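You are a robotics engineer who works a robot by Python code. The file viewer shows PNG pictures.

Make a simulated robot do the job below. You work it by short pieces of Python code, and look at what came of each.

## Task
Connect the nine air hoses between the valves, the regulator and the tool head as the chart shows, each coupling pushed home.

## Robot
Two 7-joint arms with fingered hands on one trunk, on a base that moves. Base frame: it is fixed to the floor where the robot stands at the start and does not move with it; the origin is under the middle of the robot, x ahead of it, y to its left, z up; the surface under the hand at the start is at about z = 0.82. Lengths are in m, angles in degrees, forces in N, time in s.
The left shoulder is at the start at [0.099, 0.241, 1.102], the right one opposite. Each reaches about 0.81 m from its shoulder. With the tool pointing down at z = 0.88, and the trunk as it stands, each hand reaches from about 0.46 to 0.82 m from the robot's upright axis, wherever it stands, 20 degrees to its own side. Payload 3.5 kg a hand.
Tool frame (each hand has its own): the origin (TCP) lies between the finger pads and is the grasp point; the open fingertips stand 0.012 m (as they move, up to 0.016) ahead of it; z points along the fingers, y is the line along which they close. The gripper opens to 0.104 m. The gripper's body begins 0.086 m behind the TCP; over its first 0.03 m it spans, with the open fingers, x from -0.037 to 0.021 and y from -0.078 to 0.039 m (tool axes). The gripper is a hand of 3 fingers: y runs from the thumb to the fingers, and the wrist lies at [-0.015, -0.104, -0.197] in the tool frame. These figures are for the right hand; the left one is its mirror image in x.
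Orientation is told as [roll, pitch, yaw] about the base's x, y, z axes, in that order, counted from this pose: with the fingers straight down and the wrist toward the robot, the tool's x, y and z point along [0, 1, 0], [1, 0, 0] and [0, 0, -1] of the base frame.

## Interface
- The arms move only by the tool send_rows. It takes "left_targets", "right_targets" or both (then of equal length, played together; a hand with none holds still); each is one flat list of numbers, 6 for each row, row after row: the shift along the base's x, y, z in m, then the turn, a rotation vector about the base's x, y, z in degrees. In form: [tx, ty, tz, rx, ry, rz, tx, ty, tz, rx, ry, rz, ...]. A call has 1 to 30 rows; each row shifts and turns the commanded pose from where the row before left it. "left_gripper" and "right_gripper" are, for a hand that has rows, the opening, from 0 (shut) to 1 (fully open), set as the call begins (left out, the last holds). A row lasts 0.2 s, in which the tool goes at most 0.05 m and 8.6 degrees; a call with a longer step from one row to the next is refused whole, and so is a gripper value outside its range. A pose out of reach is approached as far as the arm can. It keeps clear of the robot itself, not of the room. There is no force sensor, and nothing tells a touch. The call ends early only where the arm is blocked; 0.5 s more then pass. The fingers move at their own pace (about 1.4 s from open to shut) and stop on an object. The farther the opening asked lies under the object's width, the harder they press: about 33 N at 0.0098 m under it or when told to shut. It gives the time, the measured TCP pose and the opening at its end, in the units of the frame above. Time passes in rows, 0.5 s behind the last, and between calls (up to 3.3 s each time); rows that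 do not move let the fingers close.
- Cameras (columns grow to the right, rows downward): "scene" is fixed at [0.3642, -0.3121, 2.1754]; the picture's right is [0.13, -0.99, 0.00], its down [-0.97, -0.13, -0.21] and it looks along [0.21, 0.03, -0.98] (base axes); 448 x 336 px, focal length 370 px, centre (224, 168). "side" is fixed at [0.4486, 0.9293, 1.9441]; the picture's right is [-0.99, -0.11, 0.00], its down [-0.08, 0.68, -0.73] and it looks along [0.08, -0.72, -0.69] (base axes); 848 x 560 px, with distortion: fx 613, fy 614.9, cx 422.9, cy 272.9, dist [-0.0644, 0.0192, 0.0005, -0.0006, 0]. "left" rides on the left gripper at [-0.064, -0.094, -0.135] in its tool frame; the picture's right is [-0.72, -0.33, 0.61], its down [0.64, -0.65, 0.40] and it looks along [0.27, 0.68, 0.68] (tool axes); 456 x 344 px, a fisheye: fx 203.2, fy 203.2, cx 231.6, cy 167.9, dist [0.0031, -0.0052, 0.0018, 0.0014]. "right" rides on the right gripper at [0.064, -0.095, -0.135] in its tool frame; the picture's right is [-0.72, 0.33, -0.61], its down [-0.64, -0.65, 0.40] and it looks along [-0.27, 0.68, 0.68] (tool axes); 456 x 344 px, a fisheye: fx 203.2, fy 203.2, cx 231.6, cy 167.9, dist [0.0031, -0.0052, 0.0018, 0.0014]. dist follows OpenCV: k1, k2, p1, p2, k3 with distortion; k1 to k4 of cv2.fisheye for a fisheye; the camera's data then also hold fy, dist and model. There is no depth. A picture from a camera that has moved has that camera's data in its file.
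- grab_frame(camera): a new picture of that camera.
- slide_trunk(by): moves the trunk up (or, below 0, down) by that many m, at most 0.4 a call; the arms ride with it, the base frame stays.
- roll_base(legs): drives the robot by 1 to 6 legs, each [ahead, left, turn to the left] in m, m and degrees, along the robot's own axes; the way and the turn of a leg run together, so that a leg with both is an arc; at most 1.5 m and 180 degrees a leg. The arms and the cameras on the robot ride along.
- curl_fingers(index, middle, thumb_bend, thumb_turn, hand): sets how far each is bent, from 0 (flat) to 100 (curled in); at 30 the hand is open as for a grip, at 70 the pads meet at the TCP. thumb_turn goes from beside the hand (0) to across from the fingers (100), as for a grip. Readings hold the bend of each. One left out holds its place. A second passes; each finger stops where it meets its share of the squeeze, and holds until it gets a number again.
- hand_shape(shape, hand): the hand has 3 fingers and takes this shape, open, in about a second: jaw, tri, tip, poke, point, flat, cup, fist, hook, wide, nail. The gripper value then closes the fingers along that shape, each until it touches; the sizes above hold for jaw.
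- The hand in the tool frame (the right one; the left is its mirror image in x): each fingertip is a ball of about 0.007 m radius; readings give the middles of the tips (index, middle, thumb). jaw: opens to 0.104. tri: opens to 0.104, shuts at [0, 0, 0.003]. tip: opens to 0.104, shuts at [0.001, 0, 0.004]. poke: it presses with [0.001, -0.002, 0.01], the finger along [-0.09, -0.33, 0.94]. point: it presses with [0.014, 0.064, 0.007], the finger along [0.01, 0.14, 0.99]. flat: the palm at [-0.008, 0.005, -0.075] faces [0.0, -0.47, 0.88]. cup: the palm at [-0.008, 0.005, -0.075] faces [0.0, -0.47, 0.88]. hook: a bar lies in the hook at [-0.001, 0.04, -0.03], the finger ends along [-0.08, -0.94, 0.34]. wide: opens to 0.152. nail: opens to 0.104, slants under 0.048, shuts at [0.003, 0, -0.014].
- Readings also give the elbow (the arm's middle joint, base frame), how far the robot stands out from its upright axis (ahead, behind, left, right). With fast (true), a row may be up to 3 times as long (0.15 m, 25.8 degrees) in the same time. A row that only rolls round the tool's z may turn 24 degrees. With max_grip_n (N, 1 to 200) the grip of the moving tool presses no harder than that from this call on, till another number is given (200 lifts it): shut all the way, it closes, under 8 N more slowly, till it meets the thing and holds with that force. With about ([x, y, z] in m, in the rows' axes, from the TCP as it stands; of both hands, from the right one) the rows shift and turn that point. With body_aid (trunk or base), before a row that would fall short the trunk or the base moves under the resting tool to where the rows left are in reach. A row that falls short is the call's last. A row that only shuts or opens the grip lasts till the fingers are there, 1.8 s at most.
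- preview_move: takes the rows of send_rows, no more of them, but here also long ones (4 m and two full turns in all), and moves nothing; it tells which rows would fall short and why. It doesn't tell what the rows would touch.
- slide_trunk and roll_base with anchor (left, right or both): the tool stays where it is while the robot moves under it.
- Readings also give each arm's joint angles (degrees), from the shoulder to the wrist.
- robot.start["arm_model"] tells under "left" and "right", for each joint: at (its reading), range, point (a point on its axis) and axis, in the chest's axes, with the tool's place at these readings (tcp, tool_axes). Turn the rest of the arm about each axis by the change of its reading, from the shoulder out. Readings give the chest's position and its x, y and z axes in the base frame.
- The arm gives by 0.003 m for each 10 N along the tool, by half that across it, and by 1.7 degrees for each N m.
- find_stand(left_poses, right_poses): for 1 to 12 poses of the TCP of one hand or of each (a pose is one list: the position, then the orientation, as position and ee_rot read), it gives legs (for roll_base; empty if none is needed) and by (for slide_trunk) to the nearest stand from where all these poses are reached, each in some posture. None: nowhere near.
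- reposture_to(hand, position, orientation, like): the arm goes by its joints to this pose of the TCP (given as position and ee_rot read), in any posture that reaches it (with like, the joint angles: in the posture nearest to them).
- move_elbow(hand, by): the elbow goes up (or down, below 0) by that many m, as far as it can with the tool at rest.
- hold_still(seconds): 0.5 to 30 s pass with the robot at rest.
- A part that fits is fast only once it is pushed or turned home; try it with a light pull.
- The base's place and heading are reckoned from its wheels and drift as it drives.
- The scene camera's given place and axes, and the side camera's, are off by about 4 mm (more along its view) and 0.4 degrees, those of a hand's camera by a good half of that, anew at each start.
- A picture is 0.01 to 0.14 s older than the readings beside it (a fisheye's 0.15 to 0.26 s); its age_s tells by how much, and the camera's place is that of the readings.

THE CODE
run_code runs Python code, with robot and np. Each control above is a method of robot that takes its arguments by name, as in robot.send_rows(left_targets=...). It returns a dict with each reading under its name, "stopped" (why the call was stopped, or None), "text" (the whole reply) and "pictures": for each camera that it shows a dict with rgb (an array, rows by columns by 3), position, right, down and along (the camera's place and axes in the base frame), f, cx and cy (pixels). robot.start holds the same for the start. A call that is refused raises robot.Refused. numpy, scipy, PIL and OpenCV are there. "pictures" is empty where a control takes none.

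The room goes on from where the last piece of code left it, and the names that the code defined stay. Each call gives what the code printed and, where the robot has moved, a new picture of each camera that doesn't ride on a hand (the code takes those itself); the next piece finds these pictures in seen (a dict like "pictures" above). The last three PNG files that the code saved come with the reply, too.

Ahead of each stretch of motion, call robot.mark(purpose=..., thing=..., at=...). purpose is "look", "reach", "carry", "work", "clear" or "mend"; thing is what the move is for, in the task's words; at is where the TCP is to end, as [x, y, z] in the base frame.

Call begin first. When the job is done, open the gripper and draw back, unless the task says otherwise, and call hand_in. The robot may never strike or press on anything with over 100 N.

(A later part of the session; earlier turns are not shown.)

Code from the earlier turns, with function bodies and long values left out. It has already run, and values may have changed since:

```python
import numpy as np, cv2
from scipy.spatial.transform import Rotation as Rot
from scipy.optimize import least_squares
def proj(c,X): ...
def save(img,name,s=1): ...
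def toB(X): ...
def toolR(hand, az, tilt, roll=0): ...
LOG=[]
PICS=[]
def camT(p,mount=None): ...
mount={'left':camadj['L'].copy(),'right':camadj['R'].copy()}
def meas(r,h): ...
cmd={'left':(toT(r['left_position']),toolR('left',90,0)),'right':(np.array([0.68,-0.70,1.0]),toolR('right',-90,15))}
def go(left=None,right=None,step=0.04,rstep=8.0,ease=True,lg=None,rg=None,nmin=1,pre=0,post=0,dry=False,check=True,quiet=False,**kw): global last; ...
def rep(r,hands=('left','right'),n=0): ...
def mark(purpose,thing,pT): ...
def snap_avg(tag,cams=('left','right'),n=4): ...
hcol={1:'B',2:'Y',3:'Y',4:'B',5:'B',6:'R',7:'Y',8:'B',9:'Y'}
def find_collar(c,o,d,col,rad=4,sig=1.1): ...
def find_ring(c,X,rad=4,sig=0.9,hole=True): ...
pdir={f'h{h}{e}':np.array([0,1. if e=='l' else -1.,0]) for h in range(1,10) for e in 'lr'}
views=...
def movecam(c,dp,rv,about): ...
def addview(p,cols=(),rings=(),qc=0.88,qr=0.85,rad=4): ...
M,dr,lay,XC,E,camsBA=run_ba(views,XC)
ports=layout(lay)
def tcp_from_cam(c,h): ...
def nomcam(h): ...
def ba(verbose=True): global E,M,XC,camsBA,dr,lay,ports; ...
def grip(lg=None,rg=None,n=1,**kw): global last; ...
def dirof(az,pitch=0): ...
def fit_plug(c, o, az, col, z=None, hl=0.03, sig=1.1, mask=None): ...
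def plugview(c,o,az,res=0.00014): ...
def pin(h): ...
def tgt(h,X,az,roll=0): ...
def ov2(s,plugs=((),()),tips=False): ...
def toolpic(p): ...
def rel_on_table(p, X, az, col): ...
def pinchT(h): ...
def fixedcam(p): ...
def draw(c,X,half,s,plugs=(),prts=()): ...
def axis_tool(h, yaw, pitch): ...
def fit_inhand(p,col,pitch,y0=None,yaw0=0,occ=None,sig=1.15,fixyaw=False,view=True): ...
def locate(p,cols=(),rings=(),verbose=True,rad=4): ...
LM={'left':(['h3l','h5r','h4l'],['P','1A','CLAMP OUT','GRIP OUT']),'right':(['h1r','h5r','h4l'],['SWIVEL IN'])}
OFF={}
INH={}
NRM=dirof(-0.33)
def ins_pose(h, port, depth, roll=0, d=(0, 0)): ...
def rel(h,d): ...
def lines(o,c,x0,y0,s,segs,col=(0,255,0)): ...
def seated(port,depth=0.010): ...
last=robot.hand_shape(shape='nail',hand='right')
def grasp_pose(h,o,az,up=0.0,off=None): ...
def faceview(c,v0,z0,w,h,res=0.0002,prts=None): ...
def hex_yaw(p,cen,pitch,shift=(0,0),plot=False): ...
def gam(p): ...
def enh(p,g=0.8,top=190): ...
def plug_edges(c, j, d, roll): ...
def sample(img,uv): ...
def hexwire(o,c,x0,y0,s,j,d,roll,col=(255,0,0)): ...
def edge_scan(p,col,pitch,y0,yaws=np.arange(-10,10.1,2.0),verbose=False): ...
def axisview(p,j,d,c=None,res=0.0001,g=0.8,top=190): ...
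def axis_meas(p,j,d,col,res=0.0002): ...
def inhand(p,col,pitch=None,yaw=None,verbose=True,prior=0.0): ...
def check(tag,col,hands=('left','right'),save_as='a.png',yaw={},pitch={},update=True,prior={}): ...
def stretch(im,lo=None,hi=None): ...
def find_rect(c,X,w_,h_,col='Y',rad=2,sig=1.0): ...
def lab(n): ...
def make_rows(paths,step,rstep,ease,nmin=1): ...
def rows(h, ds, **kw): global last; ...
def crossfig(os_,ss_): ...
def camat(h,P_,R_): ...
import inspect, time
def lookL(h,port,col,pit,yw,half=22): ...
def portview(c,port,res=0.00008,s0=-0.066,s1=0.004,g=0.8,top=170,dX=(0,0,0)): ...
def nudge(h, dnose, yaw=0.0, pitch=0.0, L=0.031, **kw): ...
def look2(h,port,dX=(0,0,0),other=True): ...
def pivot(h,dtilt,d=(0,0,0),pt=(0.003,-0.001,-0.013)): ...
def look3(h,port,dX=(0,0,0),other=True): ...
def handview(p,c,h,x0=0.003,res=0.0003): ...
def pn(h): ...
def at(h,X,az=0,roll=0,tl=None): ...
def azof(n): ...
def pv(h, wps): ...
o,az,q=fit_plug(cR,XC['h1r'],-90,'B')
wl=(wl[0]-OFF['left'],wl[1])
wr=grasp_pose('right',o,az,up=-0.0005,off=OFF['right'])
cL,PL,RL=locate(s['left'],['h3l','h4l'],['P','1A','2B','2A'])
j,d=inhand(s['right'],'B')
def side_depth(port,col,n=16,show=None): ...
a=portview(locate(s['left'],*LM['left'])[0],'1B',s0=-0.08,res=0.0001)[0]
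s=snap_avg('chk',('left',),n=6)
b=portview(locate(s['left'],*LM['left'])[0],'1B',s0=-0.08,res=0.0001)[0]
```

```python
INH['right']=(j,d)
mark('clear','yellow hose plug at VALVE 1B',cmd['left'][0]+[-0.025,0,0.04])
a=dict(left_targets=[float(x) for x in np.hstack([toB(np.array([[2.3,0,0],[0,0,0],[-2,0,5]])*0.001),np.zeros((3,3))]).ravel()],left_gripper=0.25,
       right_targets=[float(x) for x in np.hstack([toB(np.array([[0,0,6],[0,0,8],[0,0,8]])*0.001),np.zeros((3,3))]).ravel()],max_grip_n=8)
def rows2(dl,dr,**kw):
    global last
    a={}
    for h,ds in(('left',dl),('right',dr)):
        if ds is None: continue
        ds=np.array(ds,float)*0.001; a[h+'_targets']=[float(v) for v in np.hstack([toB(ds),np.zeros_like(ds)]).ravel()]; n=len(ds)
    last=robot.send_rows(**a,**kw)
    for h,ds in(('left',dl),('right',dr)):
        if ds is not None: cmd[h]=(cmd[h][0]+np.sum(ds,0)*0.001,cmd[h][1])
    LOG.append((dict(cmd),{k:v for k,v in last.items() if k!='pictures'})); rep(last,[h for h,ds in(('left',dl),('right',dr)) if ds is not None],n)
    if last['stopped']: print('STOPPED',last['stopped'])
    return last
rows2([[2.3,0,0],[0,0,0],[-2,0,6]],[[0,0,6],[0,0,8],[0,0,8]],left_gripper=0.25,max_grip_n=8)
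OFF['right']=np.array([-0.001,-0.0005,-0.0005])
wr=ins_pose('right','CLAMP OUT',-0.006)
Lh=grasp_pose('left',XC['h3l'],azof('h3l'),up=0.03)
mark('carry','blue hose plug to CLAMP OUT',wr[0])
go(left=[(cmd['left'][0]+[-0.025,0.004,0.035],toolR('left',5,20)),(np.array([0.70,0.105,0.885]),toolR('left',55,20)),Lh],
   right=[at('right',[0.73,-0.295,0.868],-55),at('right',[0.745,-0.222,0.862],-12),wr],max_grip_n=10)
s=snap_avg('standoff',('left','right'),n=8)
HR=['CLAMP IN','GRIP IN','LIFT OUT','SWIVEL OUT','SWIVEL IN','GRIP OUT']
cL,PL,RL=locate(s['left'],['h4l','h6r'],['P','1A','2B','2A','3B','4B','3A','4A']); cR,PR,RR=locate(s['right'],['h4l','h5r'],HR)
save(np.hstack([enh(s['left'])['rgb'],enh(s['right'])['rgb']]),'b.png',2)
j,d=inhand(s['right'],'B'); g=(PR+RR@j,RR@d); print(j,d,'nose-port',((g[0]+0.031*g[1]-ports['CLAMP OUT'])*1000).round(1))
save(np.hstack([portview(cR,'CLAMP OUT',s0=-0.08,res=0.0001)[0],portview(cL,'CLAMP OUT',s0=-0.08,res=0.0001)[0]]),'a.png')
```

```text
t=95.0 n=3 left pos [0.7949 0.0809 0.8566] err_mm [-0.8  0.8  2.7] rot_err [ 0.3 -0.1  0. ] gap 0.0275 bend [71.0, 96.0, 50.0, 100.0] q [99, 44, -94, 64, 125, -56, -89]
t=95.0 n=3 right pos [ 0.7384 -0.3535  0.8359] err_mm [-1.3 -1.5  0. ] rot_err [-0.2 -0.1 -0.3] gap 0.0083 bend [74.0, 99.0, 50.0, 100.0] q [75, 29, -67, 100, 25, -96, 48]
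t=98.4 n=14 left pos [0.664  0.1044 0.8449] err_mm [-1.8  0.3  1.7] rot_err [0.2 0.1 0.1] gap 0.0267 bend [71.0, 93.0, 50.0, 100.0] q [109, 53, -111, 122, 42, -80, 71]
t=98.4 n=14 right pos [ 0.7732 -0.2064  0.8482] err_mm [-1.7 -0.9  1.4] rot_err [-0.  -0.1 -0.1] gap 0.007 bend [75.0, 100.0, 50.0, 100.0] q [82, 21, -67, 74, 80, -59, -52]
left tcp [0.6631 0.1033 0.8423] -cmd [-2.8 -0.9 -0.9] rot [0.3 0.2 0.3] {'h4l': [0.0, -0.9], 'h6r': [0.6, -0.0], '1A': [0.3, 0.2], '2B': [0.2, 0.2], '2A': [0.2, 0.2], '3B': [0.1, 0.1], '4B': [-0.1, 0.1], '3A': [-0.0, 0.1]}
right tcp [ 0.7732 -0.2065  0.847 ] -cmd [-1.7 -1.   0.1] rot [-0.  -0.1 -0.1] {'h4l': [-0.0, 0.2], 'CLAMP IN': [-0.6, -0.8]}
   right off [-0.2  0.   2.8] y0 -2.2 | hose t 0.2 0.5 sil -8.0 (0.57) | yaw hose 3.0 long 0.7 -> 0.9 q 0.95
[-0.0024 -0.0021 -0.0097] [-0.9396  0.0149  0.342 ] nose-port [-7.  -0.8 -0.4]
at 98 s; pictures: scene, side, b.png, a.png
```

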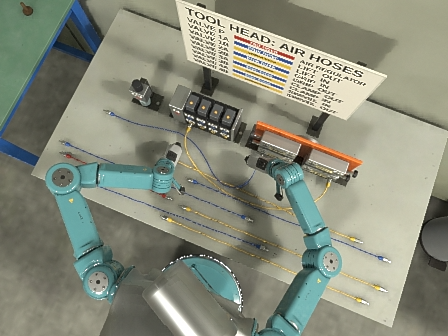

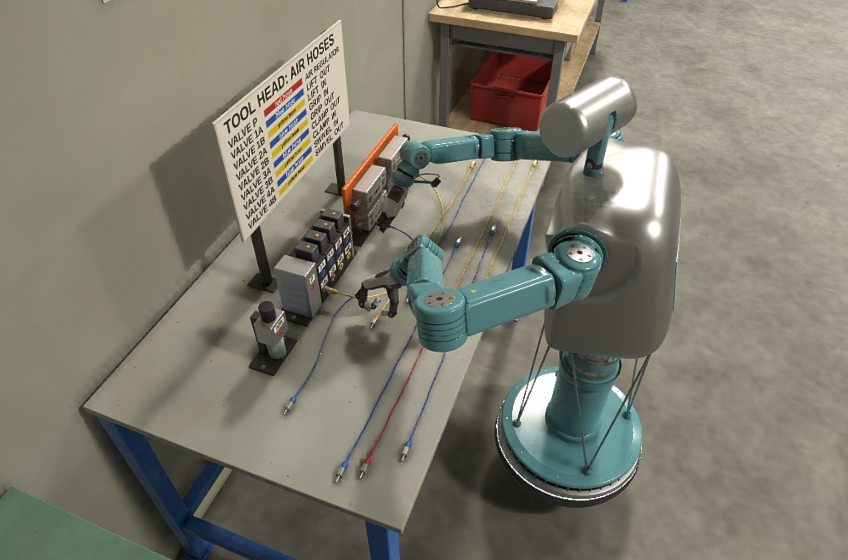

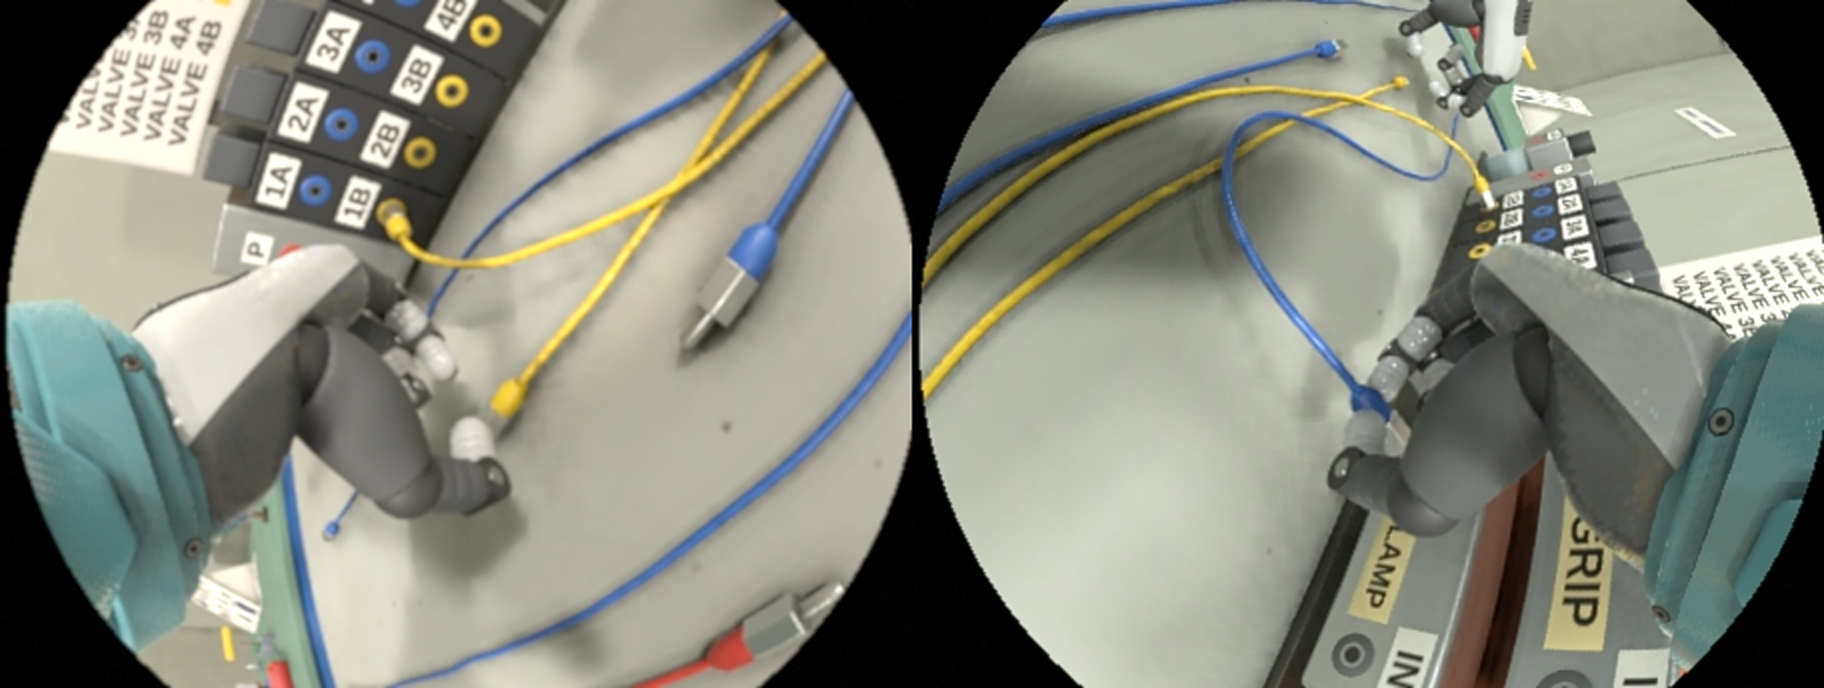

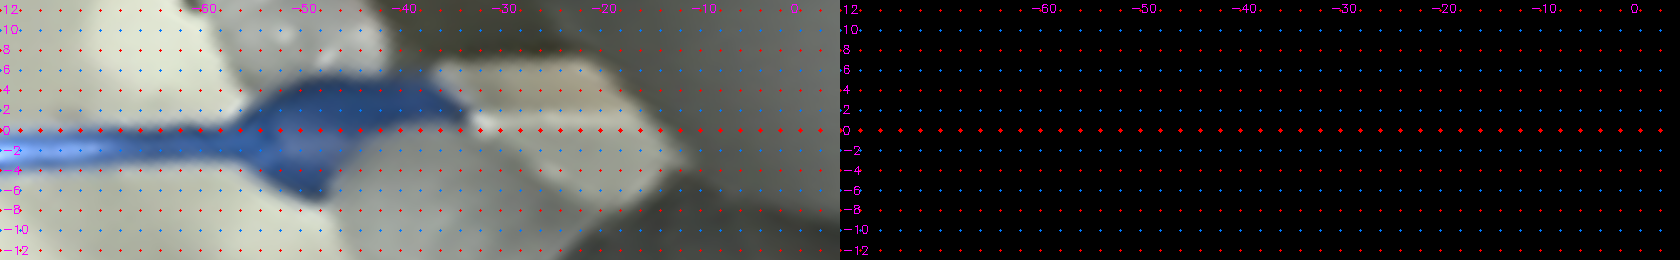

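```python
im1=side_depth('1B','Y'); im2=side_depth('LIFT IN','Y')
cD=fixedcam(PICS[-1]); cD['rgb']=snap_avg('side',('side',),n=16)['side']['rgb']
im3=draw(enh(cD,0.8,200),g[0],20,10,[g],[ports['CLAMP OUT']])
save(np.hstack([im1,im2,im3]),'a.png')
print([(k,p['name'],p['tag']) for k,p in enumerate(PICS)][-16:])
```

```text
1B side depth 13.6 res 0.33 q 0.85
LIFT IN side depth 0.0 res 4.19 q 0.55
[(142, 'left', 'chk'), (143, 'right', 'chk'), (144, 'left', 'chk'), (145, 'right', 'chk'), (146, 'left', 'hover'), (147, 'right', 'hover'), (148, 'left', 'closed'), (149, 'right', 'closed'), (150, 'left', 'chk'), (151, 'left', 'chk'), (152, 'left', 'chk'), (153, 'left', 'standoff'), (154, 'right', 'standoff'), (155, 'side', 'side'), (156, 'side', 'side'), (157, 'side', 'side')]
at 98 s; pictures: a.png
```

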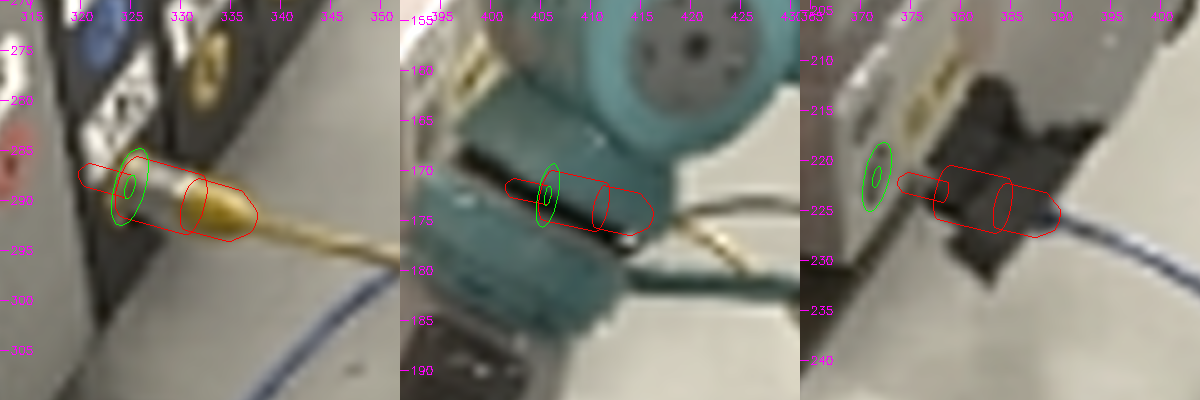

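```python
import copy
BK=dict(mount=copy.deepcopy(mount),ports=copy.deepcopy(ports),XC=copy.deepcopy(XC),lay=dict(lay),camsBA=copy.deepcopy(camsBA),views=dict(views))
VR=['1A','2A','3A','4A','2B','3B','4B','P']
addview(PICS[147],[],['CLAMP OUT','CLAMP IN','GRIP IN'],qr=0.8)
addview(PICS[149],[],['CLAMP OUT','CLAMP IN','GRIP IN'],qr=0.8)
addview(PICS[154],['h4l','h3l'],['CLAMP IN','1A','2A','3A','2B','3B'],qr=0.8)
addview(PICS[146],['h4l','h3l'],['P','4B'],qr=0.8)
addview(PICS[148],['h4l','h3l'],['P','4B'],qr=0.8)
addview(PICS[153],['h4l','h3l','h6r'],['1A','2A','3A','2B','3B','4B'],qr=0.8)
addview(PICS[88],[],['CLAMP OUT'],qr=0.8)
t0=time.time(); ba(); print(time.time()-t0)
for n in ports: print(n,((ports[n]-BK['ports'][n])*1000).round(1),end='; ')
```

```text
147 {'CLAMP OUT': ([0.1, 0.1], np.float64(0.88)), 'CLAMP IN': ([0.2, -0.2], np.float64(0.91))}
149 {'CLAMP OUT': ([0.2, -0.1], np.float64(0.87)), 'CLAMP IN': ([0.0, -0.4], np.float64(0.88))}
154 {'h4l': ([0.3, -0.1], np.float64(0.96)), 'CLAMP IN': ([1.9, 2.6], np.float64(0.88)), '2A': ([0.8, -0.3], np.float64(0.92)), '3A': ([0.9, -0.1], np.float64(0.92)), '2B': ([0.6, -0.2], np.float64(0.9))}
146 {'h4l': ([-0.7, 1.3], np.float64(0.94)), 'h3l': ([-1.0, 1.3], np.float64(0.98))}
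148 {'h4l': ([0.5, -0.7], np.float64(0.95)), 'h3l': ([1.2, -1.7], np.float64(0.97)), 'P': ([0.1, -0.9], np.float64(0.9))}
153 {'h4l': ([-0.1, 0.7], np.float64(0.97)), 'h3l': ([-1.5, 0.2], np.float64(0.95)), 'h6r': ([-1.2, 1.7], np.float64(0.95)), '1A': ([-1.4, -0.5], np.float64(0.91)), '2A': ([-1.3, -0.7], np.float64(0.92)), '3A': ([-1.1, -0.7], np.float64(0.91)), '2B': ([-1.2, -0.6], np.float64(0.93)), '3B': ([-0.9, -0.6], np.float64(0.96)), '4B': ([-0.7, -0.7], np.float64(0.97))}
88 {'CLAMP OUT': ([0.7, -0.2], np.float64(0.9))}
rms 0.4951501387048717
left [ 1.3548  0.7473 -4.7065 -4.1121 -0.0446  1.1629] +- [0.5 0.4 0.5 1.3 1.1 1. ]
right [ 0.0703 -0.2335  2.6693  2.6289  1.2802  1.8883] +- [0.5 0.5 0.6 1.5 1.4 1.2]
drift [ 0.2904 -2.398  -3.0254]
{'uf': (0.8106, 0.4), 'slope': (0.0045, 1.4), 'v1': (0.078, 0.4), 'pitch': (0.0449, 0.1), 'zA': (0.9129, 0.6), 'zB': (0.8589, 0.6), 'vP': (0.1276, 0.5), 'vAIR': (0.2814, 0.7), 'vc1': (-0.208, 0.4), 'dio': (0.0899, 0.3), 'vc3': (-0.3773, 0.5), 'zU': (0.9349, 0.6), 'zL': (0.8575, 0.6), 'zc': (0.8258, 0.6)}
L0 [ 0.3  0.5 -0.6  1.9  0.3  0.3]; R0 [-0.3 -0.5  0.2 -0.6  0.6 -0.6]; p0 [ 0.1  0.7  0.1 -0.  -0.1  0.9]; p1 [-1.1 -0.2  0.1 -0.3  2.   0.7]; p2 [ 0.9 -0.5  0.2 -1.1 -3.   0.4]; p5 [ 0.1  0.5  1.5  1.1 -0.4  0. ]; p6 [ 0.   0.1  0.6 -0.3  0.   0.4]; p7 [ 0.3 -0.6  0.3  0.8 -0.4  0.4]; p8 [-0.5 -0.5 -0.9  0.1  1.1 -0.9]; p13 [-1.3 -0.4  0.6  0.2 -0.   0.2]; p14 [ 1.1  0.4  0.1  0.5 -0.9 -0.1]; p21 [ 0.3 -0.9  0.6  0.3 -0.9 -1. ]; p22 [-0.3  0.8 -0.6  0.7  0.3  0.8]; p29 [ 0.2  0.2 -0.8 -0.   0.8 -0.4]; p30 [-0.3 -0.1 -0.  -0.2  0.3  0.7]; p147 [-0.3 -0.   0.2  0.1 -0.1 -0.1]; p149 [-0.2 -0.2  0.1 -0.3 -0.1 -0.1]; p154 [-0.2  0.7 -1.3  0.7  1.5 -0.5]; p146 [-1.1  0.1  0.1  0.2  0.8 -1.7]; p148 [ 1.4  0.1 -0.1 -0.4 -0.2 -0.2];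 p153 [ 0.6 -0.3 -1.1 -2.4  1.6  2.3]; p88 [ 0.3  0.1  0.5 -0.1 -0.6  0.1]; 
5.402167797088623
AIR [-0.4 -0.2  0.2]; P [-0.2 -0.2  0.2]; 1A [-0.2 -0.1  0.2]; 1B [-0.2 -0.1  0.2]; 2A [-0.1 -0.1  0.2]; 2B [-0.1 -0.1  0.2]; 3A [-0.1 -0.1  0.2]; 3B [-0.1 -0.1  0.2]; 4A [-0.  -0.1  0.2]; 4B [-0.  -0.1  0.2]; GRIP OUT [ 0.2 -0.3 -0. ]; GRIP IN [ 0.3 -0.3 -0. ]; CLAMP OUT [ 0.2 -0.3  0.2]; CLAMP IN [ 0.3 -0.3  0.2]; SWIVEL OUT [ 0.4 -0.1 -0. ]; SWIVEL IN [ 0.5 -0.1 -0. ]; LIFT OUT [ 0.4 -0.1  0.2]; LIFT IN [ 0.5 -0.1  0.2];
at 98 s; pictures: none, as the robot has not moved
```

```python
FREE=set(ports)-{'1B','LIFT IN'}
def loc(p,cols=(),rings=None,verbose=True,qr=0.86,skip=()):
    h=p['name']; c0=camT(p,mount[h]); P1,R1=tcp_from_cam(c0,h); P2,R2=meas(p['read'],h); ob=[]; H,W=p['rgb'].shape[:2]
    for n in cols:
        try: o=find_collar(c0,XC[n]+0.007*pdir[n],pdir[n],hcol[int(n[1])],rad=4)
        except Exception: o=None
        if o and o[1]>0.92: ob.append((n,XC[n],o[0],0.3,0.0004))
    for n in (sorted(FREE) if rings is None else rings):
        if n in skip: continue
        w=ports[n]-c0['position']; D=np.linalg.norm(w); u=proj(c0,ports[n])
        if D>0.42 or w@c0['along']<0.02 or not(8<u[0]<W-8 and 6<u[1]<H-6) or np.hypot(u[0]-231.6,u[1]-167.9)>215: continue
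        try: o=find_ring(c0,ports[n],rad=4)
        except Exception: o=None
        if o and o[1]>qr: ob.append((n,ports[n],o[0],0.18,0.0002))
    def f(x):
        c=movecam(c0,x[:3],x[3:],P1); P_=P1+x[:3]; R_=Rot.from_rotvec(x[3:]).as_matrix()@R1
        r=[x[:3]/0.001,x[3:]/0.0025,(P_-P2)/0.001,Rot.from_matrix(R_@R2.T).as_rotvec()/0.0025]
        r+=[(proj(c,X)-u)/np.hypot(a,b*203/np.linalg.norm(X-c0['position'])) for n,X,u,a,b in ob]
        return np.concatenate(r)
    x=least_squares(f,np.zeros(6),loss='soft_l1',f_scale=2,x_scale=0.001).x
    c=movecam(c0,x[:3],x[3:],P1); P_,R_=tcp_from_cam(c,h)
    if verbose: print(h,'tcp',P_,'-cmd',np.round((P_-cmd[h][0])*1000,1),'-read',np.round((P_-P2)*1000,1),'rot',np.round(np.degrees(Rot.from_matrix(R_@cmd[h][1].T).as_rotvec()),1),' '.join('%s(%.1f,%.1f)'%(n,*(proj(c,X)-u)) for n,X,u,a,b in ob))
    return c,P_,R_
cR,PR,RR=loc(PICS[154],['h4l']); cL,PL,RL=loc(PICS[153],['h4l','h6r'])
j,d=inhand(PICS[154],'B'); g=(PR+RR@j,RR@d); print(j,d,'nose-port',((g[0]+0.031*g[1]-ports['CLAMP OUT'])*1000).round(1))
o,az,q=fit_plug(cL,XC['h3l'],azof('h3l'),'Y'); print(o,az,q,XC['h3l'],azof('h3l'))
save(np.hstack([portview(cR,'CLAMP OUT',s0=-0.08,res=0.0001)[0],plugview(enh(cL),o,az)[:260]]),'a.png')
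```

```text
right tcp [ 0.7737 -0.2067  0.8466] -cmd [-1.2 -1.1 -0.2] -read [ 0.5 -0.3 -1.6] rot [-0.  -0.1 -0.2] h4l(-0.2,-0.3) 2A(-0.0,0.2) 2B(-0.0,0.1) 3A(0.0,0.0) CLAMP IN(-0.1,-0.2)
left tcp [0.6629 0.1032 0.8423] -cmd [-2.9 -1.  -0.9] -read [-1.  -1.2 -2.6] rot [0.2 0.2 0.3] h4l(0.1,-0.6) h6r(0.5,-0.0) 1A(0.1,0.1) 2A(0.0,0.1) 2B(0.1,0.1) 3A(-0.1,-0.0) 3B(0.0,0.0) 4B(-0.1,-0.0)
   right off [-0.2  0.   2.7] y0 -2.2 | hose t 0.1 0.5 sil -8.0 (0.57) | yaw hose 2.9 long 0.6 -> 0.8 q 0.95
[-0.0024 -0.0021 -0.0098] [-0.9396  0.014   0.342 ] nose-port [-6.7 -0.8 -0.8]
[0.666  0.0952 0.8256] 85.52732819469708 0.9491878787187705 [0.6655 0.0949 0.8256] 88.10652197183543
at 98 s; pictures: a.png
```

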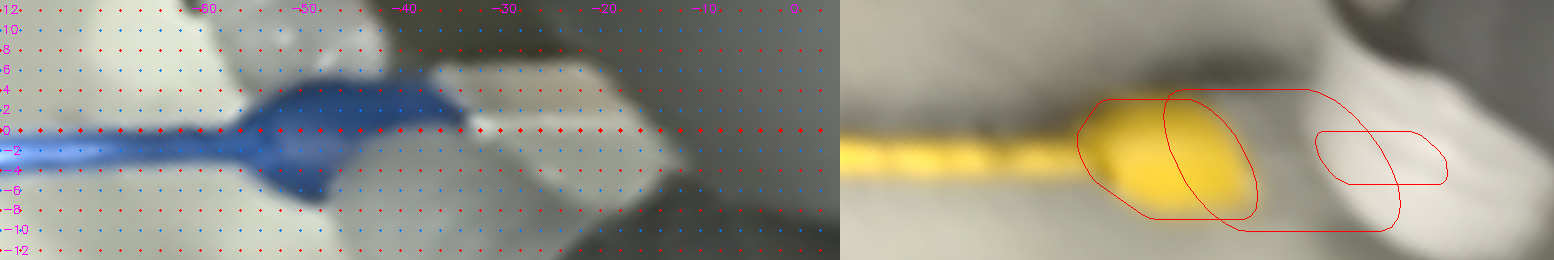

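```python
XC['h3l']=o; pdir['h3l']=dirof(86)
wl=grasp_pose('left',o,86,up=-0.0005,off=np.array([-0.0025,-0.0005,0.0]))
mark('work','push blue hose plug into CLAMP OUT',cmd['right'][0]+[0.02,0,0])
go(left=[wl],right=rel('right',[10.5,0.1,0.2]),nmin=5)
s=snap_avg('in',('left','right'),n=6)
cR,PR,RR=loc(s['right'],['h4l']); cL,PL,RL=loc(s['left'],['h4l','h6r'])
save(np.hstack([portview(cR,'CLAMP OUT',s0=-0.08,res=0.0001)[0],draw(enh(cL),XC['h3l'],43,3)[:260][:,:]if False else plugview(enh(cL),o,86)[30:290]]),'a.png')
```

```text
t=100.1 n=5 left pos [0.6688 0.1054 0.8148] err_mm [-0.4  0.5  2.1] rot_err [ 0.2 -0.1  0.2] gap 0.0266 bend [71.0, 93.0, 50.0, 100.0] q [106, 52, -114, 120, 37, -75, 71]
t=100.1 n=5 right pos [ 0.7816 -0.2056  0.848 ] err_mm [-3.8 -0.2  1. ] rot_err [-0.  -0.1  0.1] gap 0.0079 bend [75.0, 100.0, 50.0, 100.0] q [82, 19, -66, 70, 81, -59, -54]
right tcp [ 0.7826 -0.2065  0.8459] -cmd [-2.8 -1.  -1.1] -read [ 1.  -0.9 -2.1] rot [-0.  -0.1 -0. ] h4l(-0.2,-0.0) 1A(0.0,0.1) 2A(-0.1,0.1) 3A(-0.0,-0.1)
left tcp [0.6678 0.1032 0.8132] -cmd [-1.4 -1.7  0.5] -read [-1.  -2.2 -1.6] rot [ 0.2 -0.1  0.2] h4l(0.4,-0.4) 1A(-0.0,0.1) 2A(0.0,-0.0) 2B(0.0,0.1) 3A(0.0,-0.1) 3B(0.0,-0.0) 4B(0.0,0.0)
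at 100 s; pictures: scene, side, a.png
```

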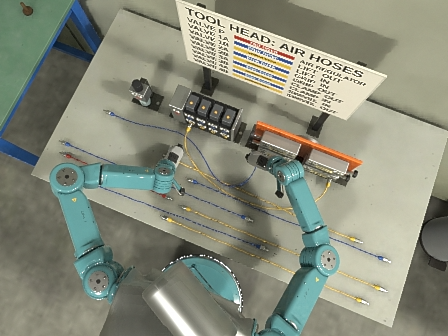

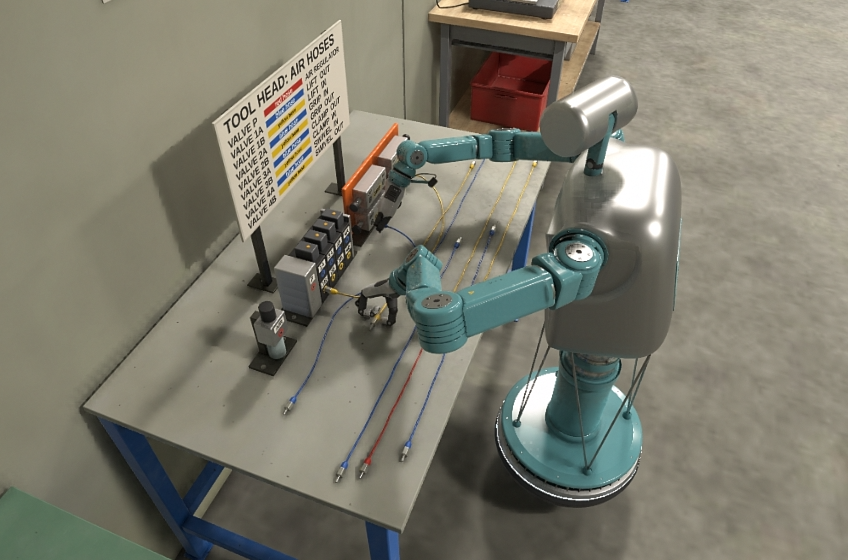

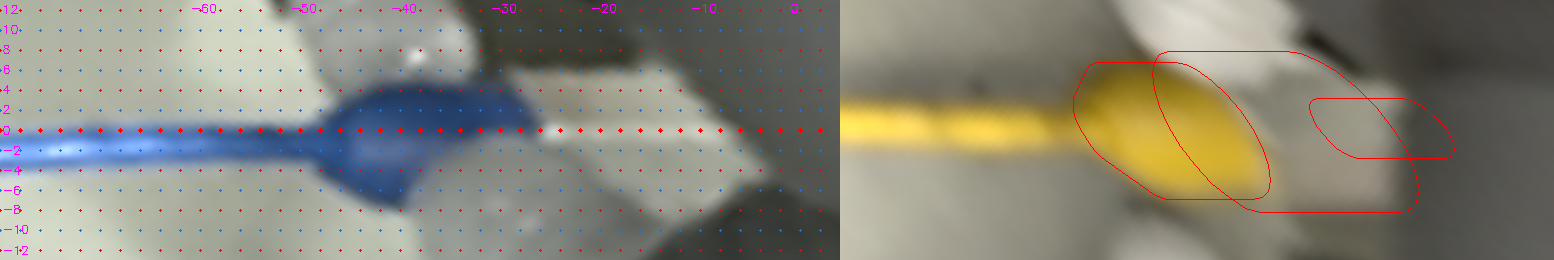

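```python
def sideview(port,p=None,n=32):
    p=p or snap_avg('side',('side',),n=n)['side']; c=fixedcam(p); im,e=portview(c,port,s0=-0.07,s1=0.014,res=0.0001,top=200,g=0.9); return im
a=sideview('CLAMP OUT',PICS[157]); b=sideview('CLAMP OUT')
c1=draw(enh(fixedcam(PICS[157]),0.9,200),ports['CLAMP OUT']-0.012*NRM,14,30,[],[ports['CLAMP OUT']])
c2=draw(enh(fixedcam(PICS[-1]),0.9,200),ports['CLAMP OUT']-0.012*NRM,14,30,[],[ports['CLAMP OUT']])
save(np.vstack([np.hstack([a,b]),np.hstack([c1,c2])[200:640]]),'a.png')
```

```text
at 100 s; pictures: a.png
```

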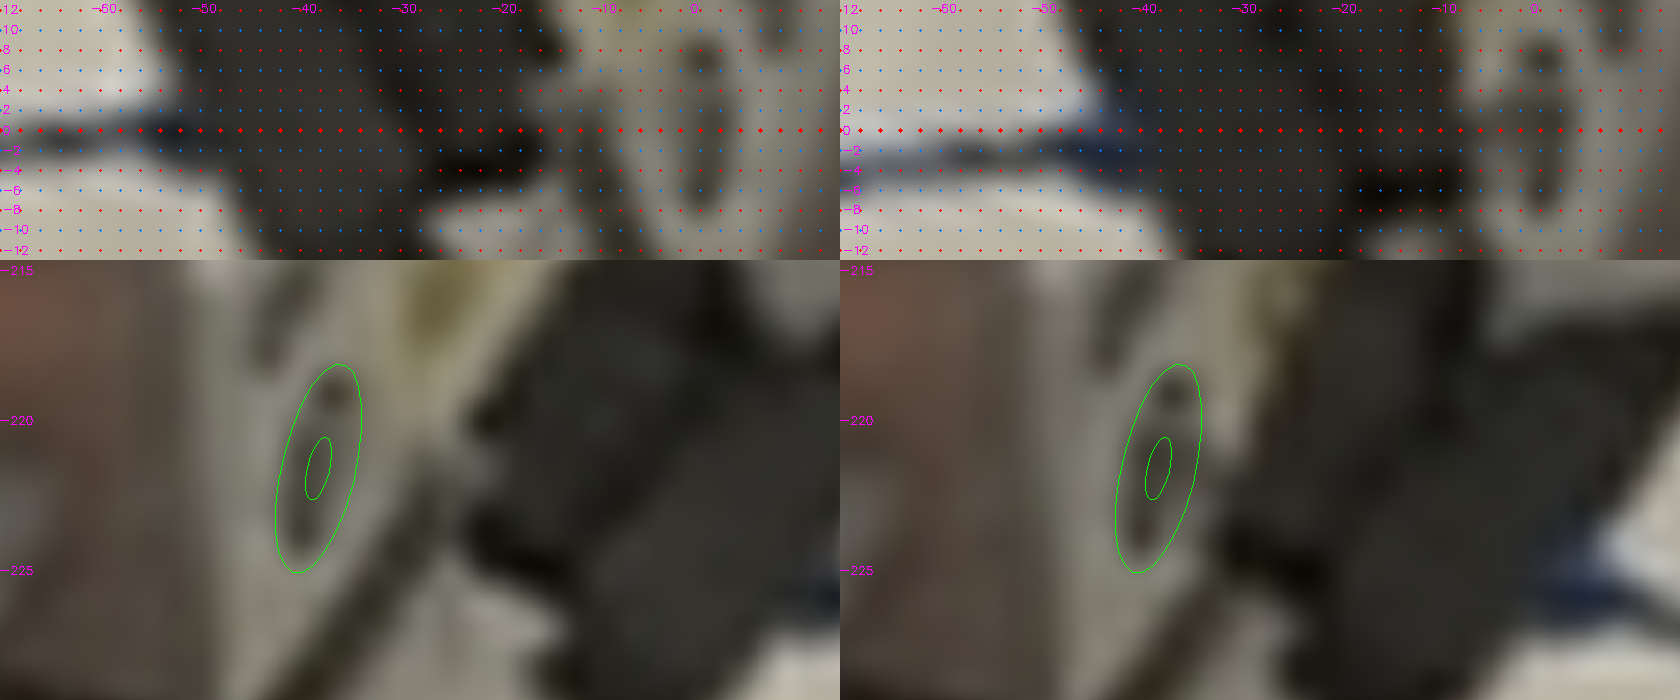

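```python
rows('right',[[-2.5,0,0.7],[0,0,0.7],[2,0,0],[2,0,0]])
s=snap_avg('in',('right',),n=6)
cR,PR,RR=loc(s['right'],['h4l'],qr=0.8)
save(np.hstack([portview(cR,'CLAMP OUT',s0=-0.08,res=0.0001)[0],sideview('CLAMP OUT')]),'a.png')
```

```text
t=101.5 n=4 right pos [ 0.7816 -0.2058  0.8492] err_mm [-5.3 -0.4  0.8] rot_err [-0.  -0.   0.1] gap 0.0079 bend [75.0, 100.0, 50.0, 100.0] q [82, 19, -66, 70, 81, -59, -54]
right tcp [ 0.7828 -0.2062  0.8477] -cmd [-4.1 -0.7 -0.7] -read [ 1.2 -0.4 -1.5] rot [-0.1 -0.1 -0.1] h4l(-0.6,-0.1) 1A(0.0,0.1) 2A(-0.0,0.0) 2B(-0.0,0.0) 3A(0.0,-0.0) 3B(0.0,0.1) CLAMP IN(0.0,-0.1)
at 101 s; pictures: scene, side, a.png
```

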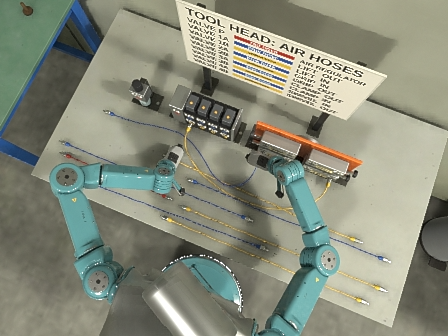

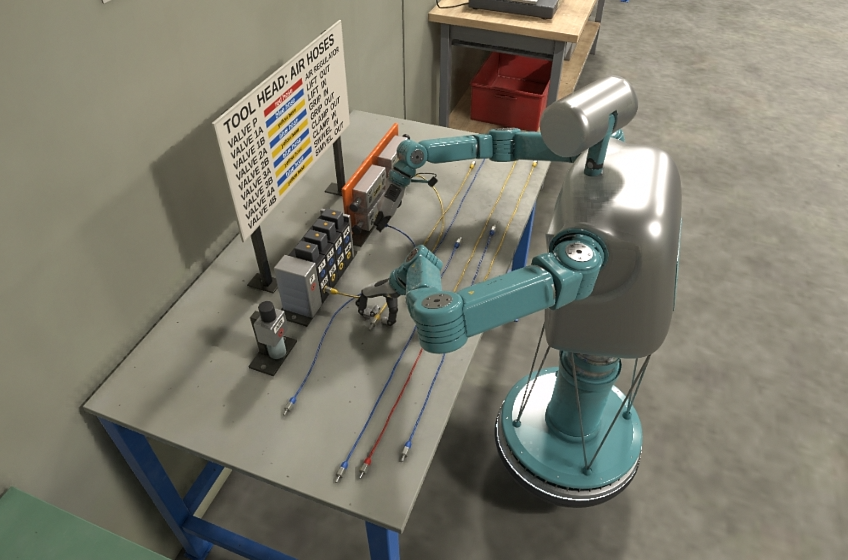

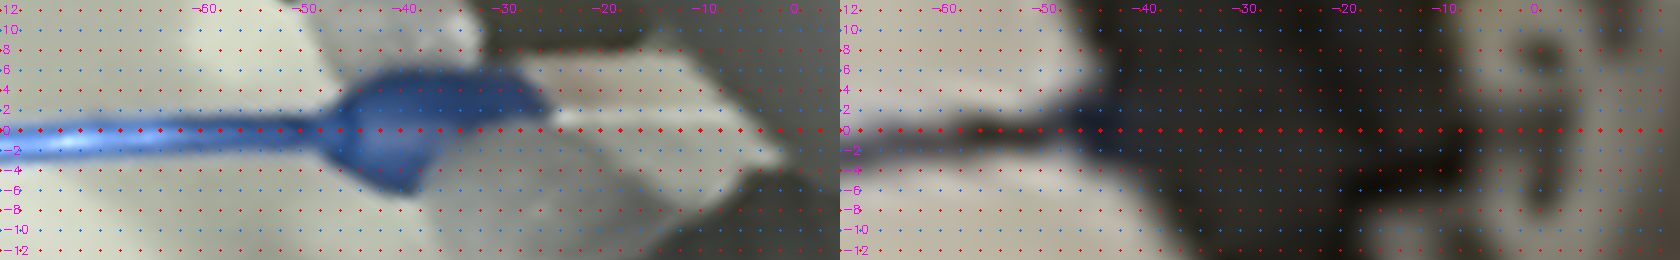

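```python
mark('reach','yellow hose plug',cmd['left'][0])
grip(0,None,max_grip_n=6)
s=snap_avg('closed',('left',),n=4); j,d=inhand(s['left'],'Y'); print(j,d); INH['left']=(j,d)
assert last['left_finger_gap']>0.005
OFF['left']=np.array([-0.0018,-0.0005,0.0005])
wl=ins_pose('left','2B',-0.007,roll=-22)
mark('carry','yellow hose plug to VALVE 2B',wl[0])
rows2([[0,0,6],[0,0,8],[0,0,8]],[[-3,0,0],[-3,0,0],[-2.5,0,0]],max_grip_n=10)
go(left=[at('left',[0.672,0.093,0.872],80,-2),at('left',[0.70,0.07,0.893],50,-8),at('left',[0.748,0.036,0.878],10,-20),wl])
s=snap_avg('standoff',('left','right'),n=10)
cL,PL,RL=loc(s['left'],['h4l'],qr=0.82); cR,PR,RR=loc(s['right'],['h4l'],qr=0.82)
save(np.hstack([enh(s['left'])['rgb'],enh(s['right'])['rgb']]),'b.png',2)
def pv2(c,port,**k): 
    im,e=portview(c,port,s0=-0.07,s1=0.014,res=0.0001,**k); cv2.putText(im,'%s e=%.2f,%.2f'%(port,e[1],e[2]),(40,252),0,0.5,(0,255,0),1); return im
save(np.vstack([np.hstack([pv2(cR,'CLAMP OUT'),pv2(cL,'CLAMP OUT')]),np.hstack([pv2(cL,'2B'),pv2(cR,'2B')])]),'a.png')
```

```text
t=102.8 n=0 left pos [0.668  0.1046 0.8145] err_mm [-1.2 -0.2  1.8] rot_err [ 0.3 -0.1  0.1] gap 0.0109 bend [75.0, 94.0, 50.0, 100.0] q [106, 52, -114, 120, 37, -75, 72]
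   tips [[-0.0041, 0.0112, -0.0153], [0.009, -0.0034, -0.05], [-0.0026, -0.0135, -0.0164]]
   left off [1.7 0.  0.5] y0 -1.1 | hose t -0.3 -0.1 sil -7.8 (0.18) | yaw hose 0.9 long -1.0 -> -0.5 q 0.97
[ 0.0039 -0.0012 -0.012 ] [ 0.9397 -0.0083  0.342 ]
t=103.9 n=3 left pos [0.6682 0.1052 0.8354] err_mm [-1.   0.4  0.7] rot_err [ 0.2 -0.   0.2] gap 0.008 bend [74.0, 100.0, 50.0, 100.0] q [108, 54, -112, 121, 40, -77, 69]
t=103.9 n=3 right pos [ 0.7777 -0.2057  0.8489] err_mm [-0.7 -0.2  0.5] rot_err [-0.  -0.1 -0.2] gap 0.0071 bend [75.0, 100.0, 50.0, 100.0] q [82, 20, -66, 72, 80, -59, -53]
t=107.3 n=13 left pos [0.7724 0.0362 0.85  ] err_mm [-3.2 -1.3  3.7] rot_err [ 0.2 -0.6  0.1] gap 0.0078 bend [75.0, 100.0, 50.0, 100.0] q [109, 35, -107, 78, 100, -55, -60]
left tcp [0.773  0.036  0.8485] -cmd [-2.5 -1.5  2.2] -read [ 0.6 -0.2 -1.5] rot [ 0.2 -0.5  0.1] h4l(-0.1,0.0) 1A(-0.1,-0.1) 2A(0.1,0.2) CLAMP OUT(-0.1,0.1) GRIP OUT(0.0,-0.1)
right tcp [ 0.778  -0.206   0.8473] -cmd [-0.4 -0.6 -1.1] -read [ 0.5 -0.2 -1.2] rot [-0.  -0.  -0.3] h4l(-0.8,-0.3) 1A(0.0,3.4) 2A(-0.1,0.1) 2B(0.1,-0.1) 3B(0.1,-0.2) CLAMP IN(0.0,-0.1)
at 107 s; pictures: scene, side, b.png, a.png
```

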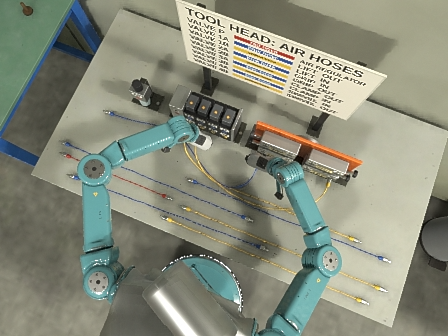

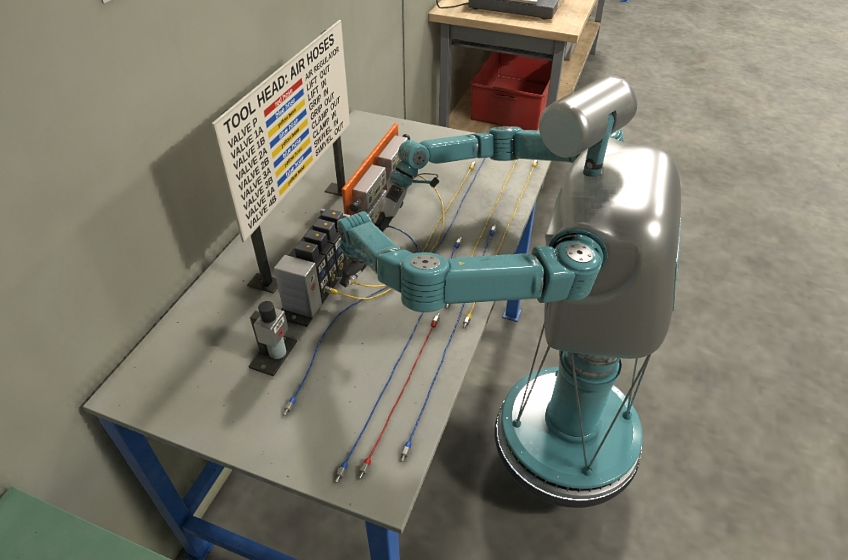

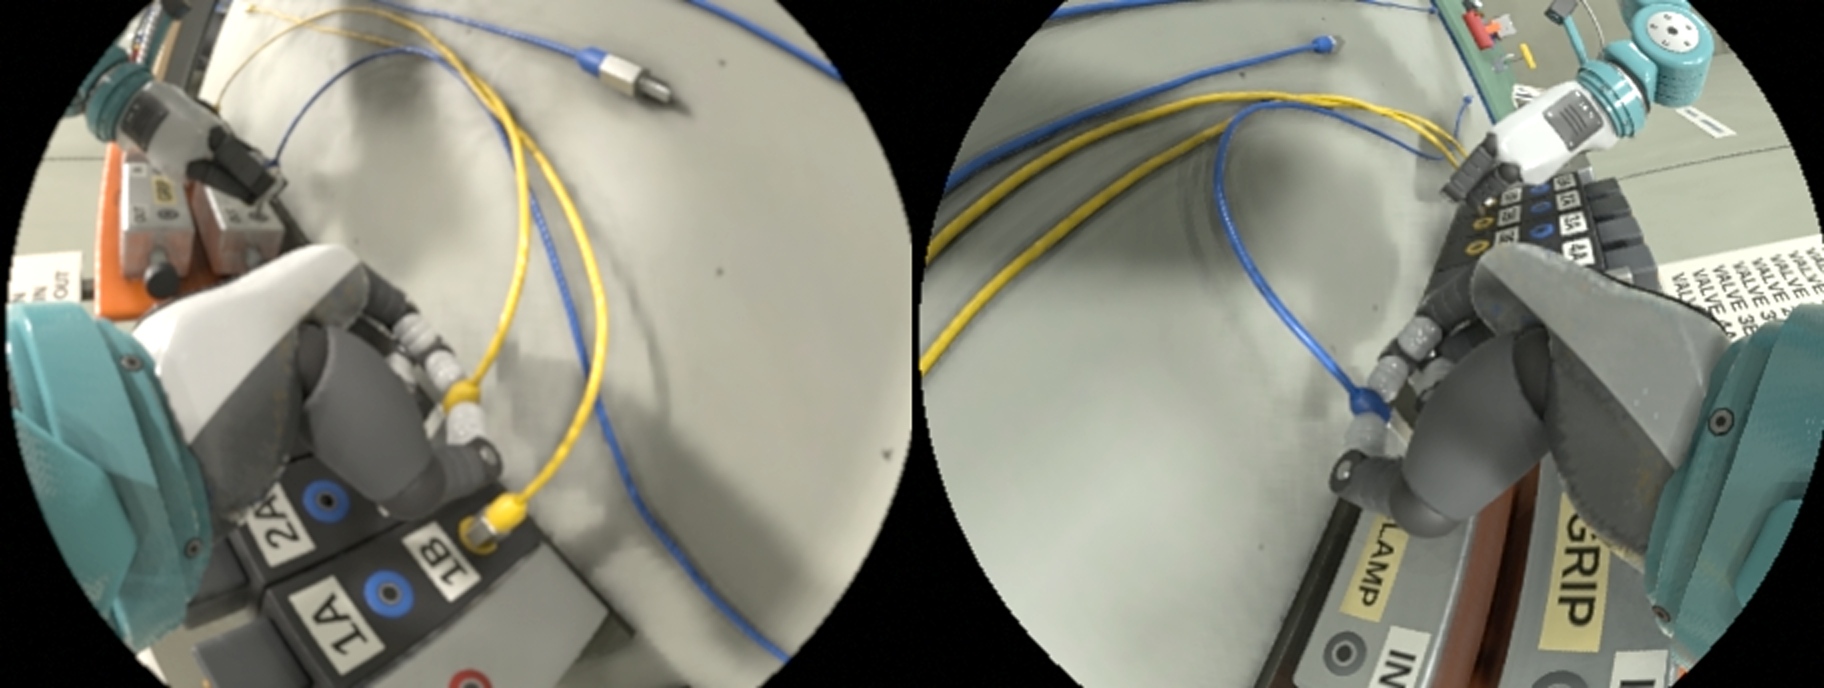

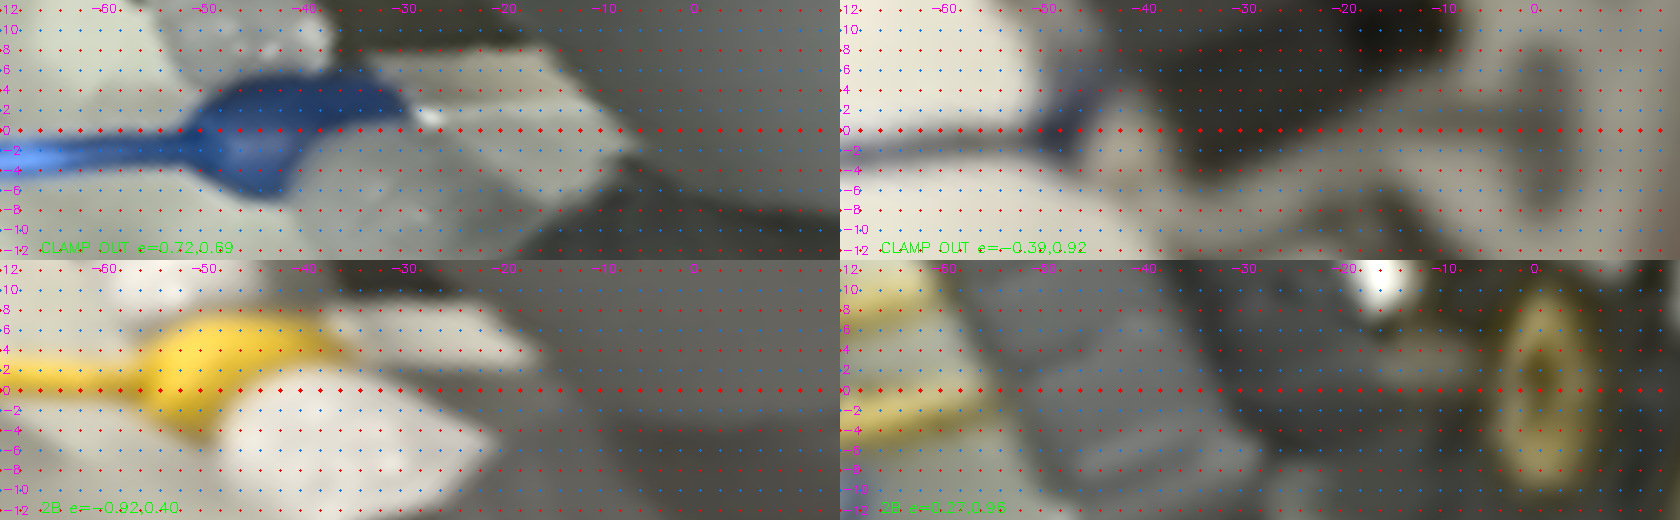

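```python
INH['right']=(np.array([-0.0024,-0.0018,-0.0098]),cmd['right'][1].T@dirof(1,3.5))
wr=nudge('right',[2.5,0,-1.9],yaw=-1.0,pitch=-3.0); wl=nudge('left',[5.5,1.1,-1.8])
go(left=[wl],right=[wr],nmin=3)
def look4(pl,pr,cl=('h4l',),cr=('h4l',),n=10,full=False,qr=0.82):
    global cL,PL,RL,cR,PR,RR
    s=snap_avg('chk',('left','right'),n=n)
    cL,PL,RL=loc(s['left'],cl,qr=qr); cR,PR,RR=loc(s['right'],cr,qr=qr); ims=[]
    if pr: ims.append(np.hstack([pv2(cR,pr),pv2(cL,pr)]))
    if pl: ims.append(np.hstack([pv2(cL,pl),pv2(cR,pl)]))
    if full: save(np.hstack([enh(s['left'])['rgb'],enh(s['right'])['rgb']]),'b.png',1.5)
    save(np.vstack(ims),'a.png'); return s
s=look4('2B','CLAMP OUT')
```

```text
t=108.4 n=3 left pos [0.7805 0.038  0.8474] err_mm [-0.5 -0.6  2.9] rot_err [ 0.1 -0.5  0.2] gap 0.0078 bend [75.0, 100.0, 50.0, 100.0] q [108, 35, -107, 76, 100, -55, -62]
t=108.4 n=3 right pos [ 0.7787 -0.2052  0.849 ] err_mm [-1.7 -0.3  0.9] rot_err [-0.   0.1 -0. ] gap 0.0072 bend [75.0, 99.0, 50.0, 100.0] q [84, 19, -67, 68, 84, -61, -53]
left tcp [0.7801 0.0384 0.8453] -cmd [-1.  -0.2  0.8] -read [-0.4  0.5 -2.1] rot [ 0.2 -0.5  0.2] h4l(-0.1,-0.1) 1A(0.0,-0.0) GRIP OUT(0.0,-0.0)
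right tcp [ 0.7793 -0.2063  0.8462] -cmd [-1.  -1.4 -1.9] -read [ 0.7 -1.1 -2.8] rot [ 0.1  0.1 -0.1] h4l(-0.8,0.1) 2A(0.1,0.2) 3B(0.3,-0.0) CLAMP IN(-0.2,-0.2)
at 108 s; pictures: scene, side, a.png
```

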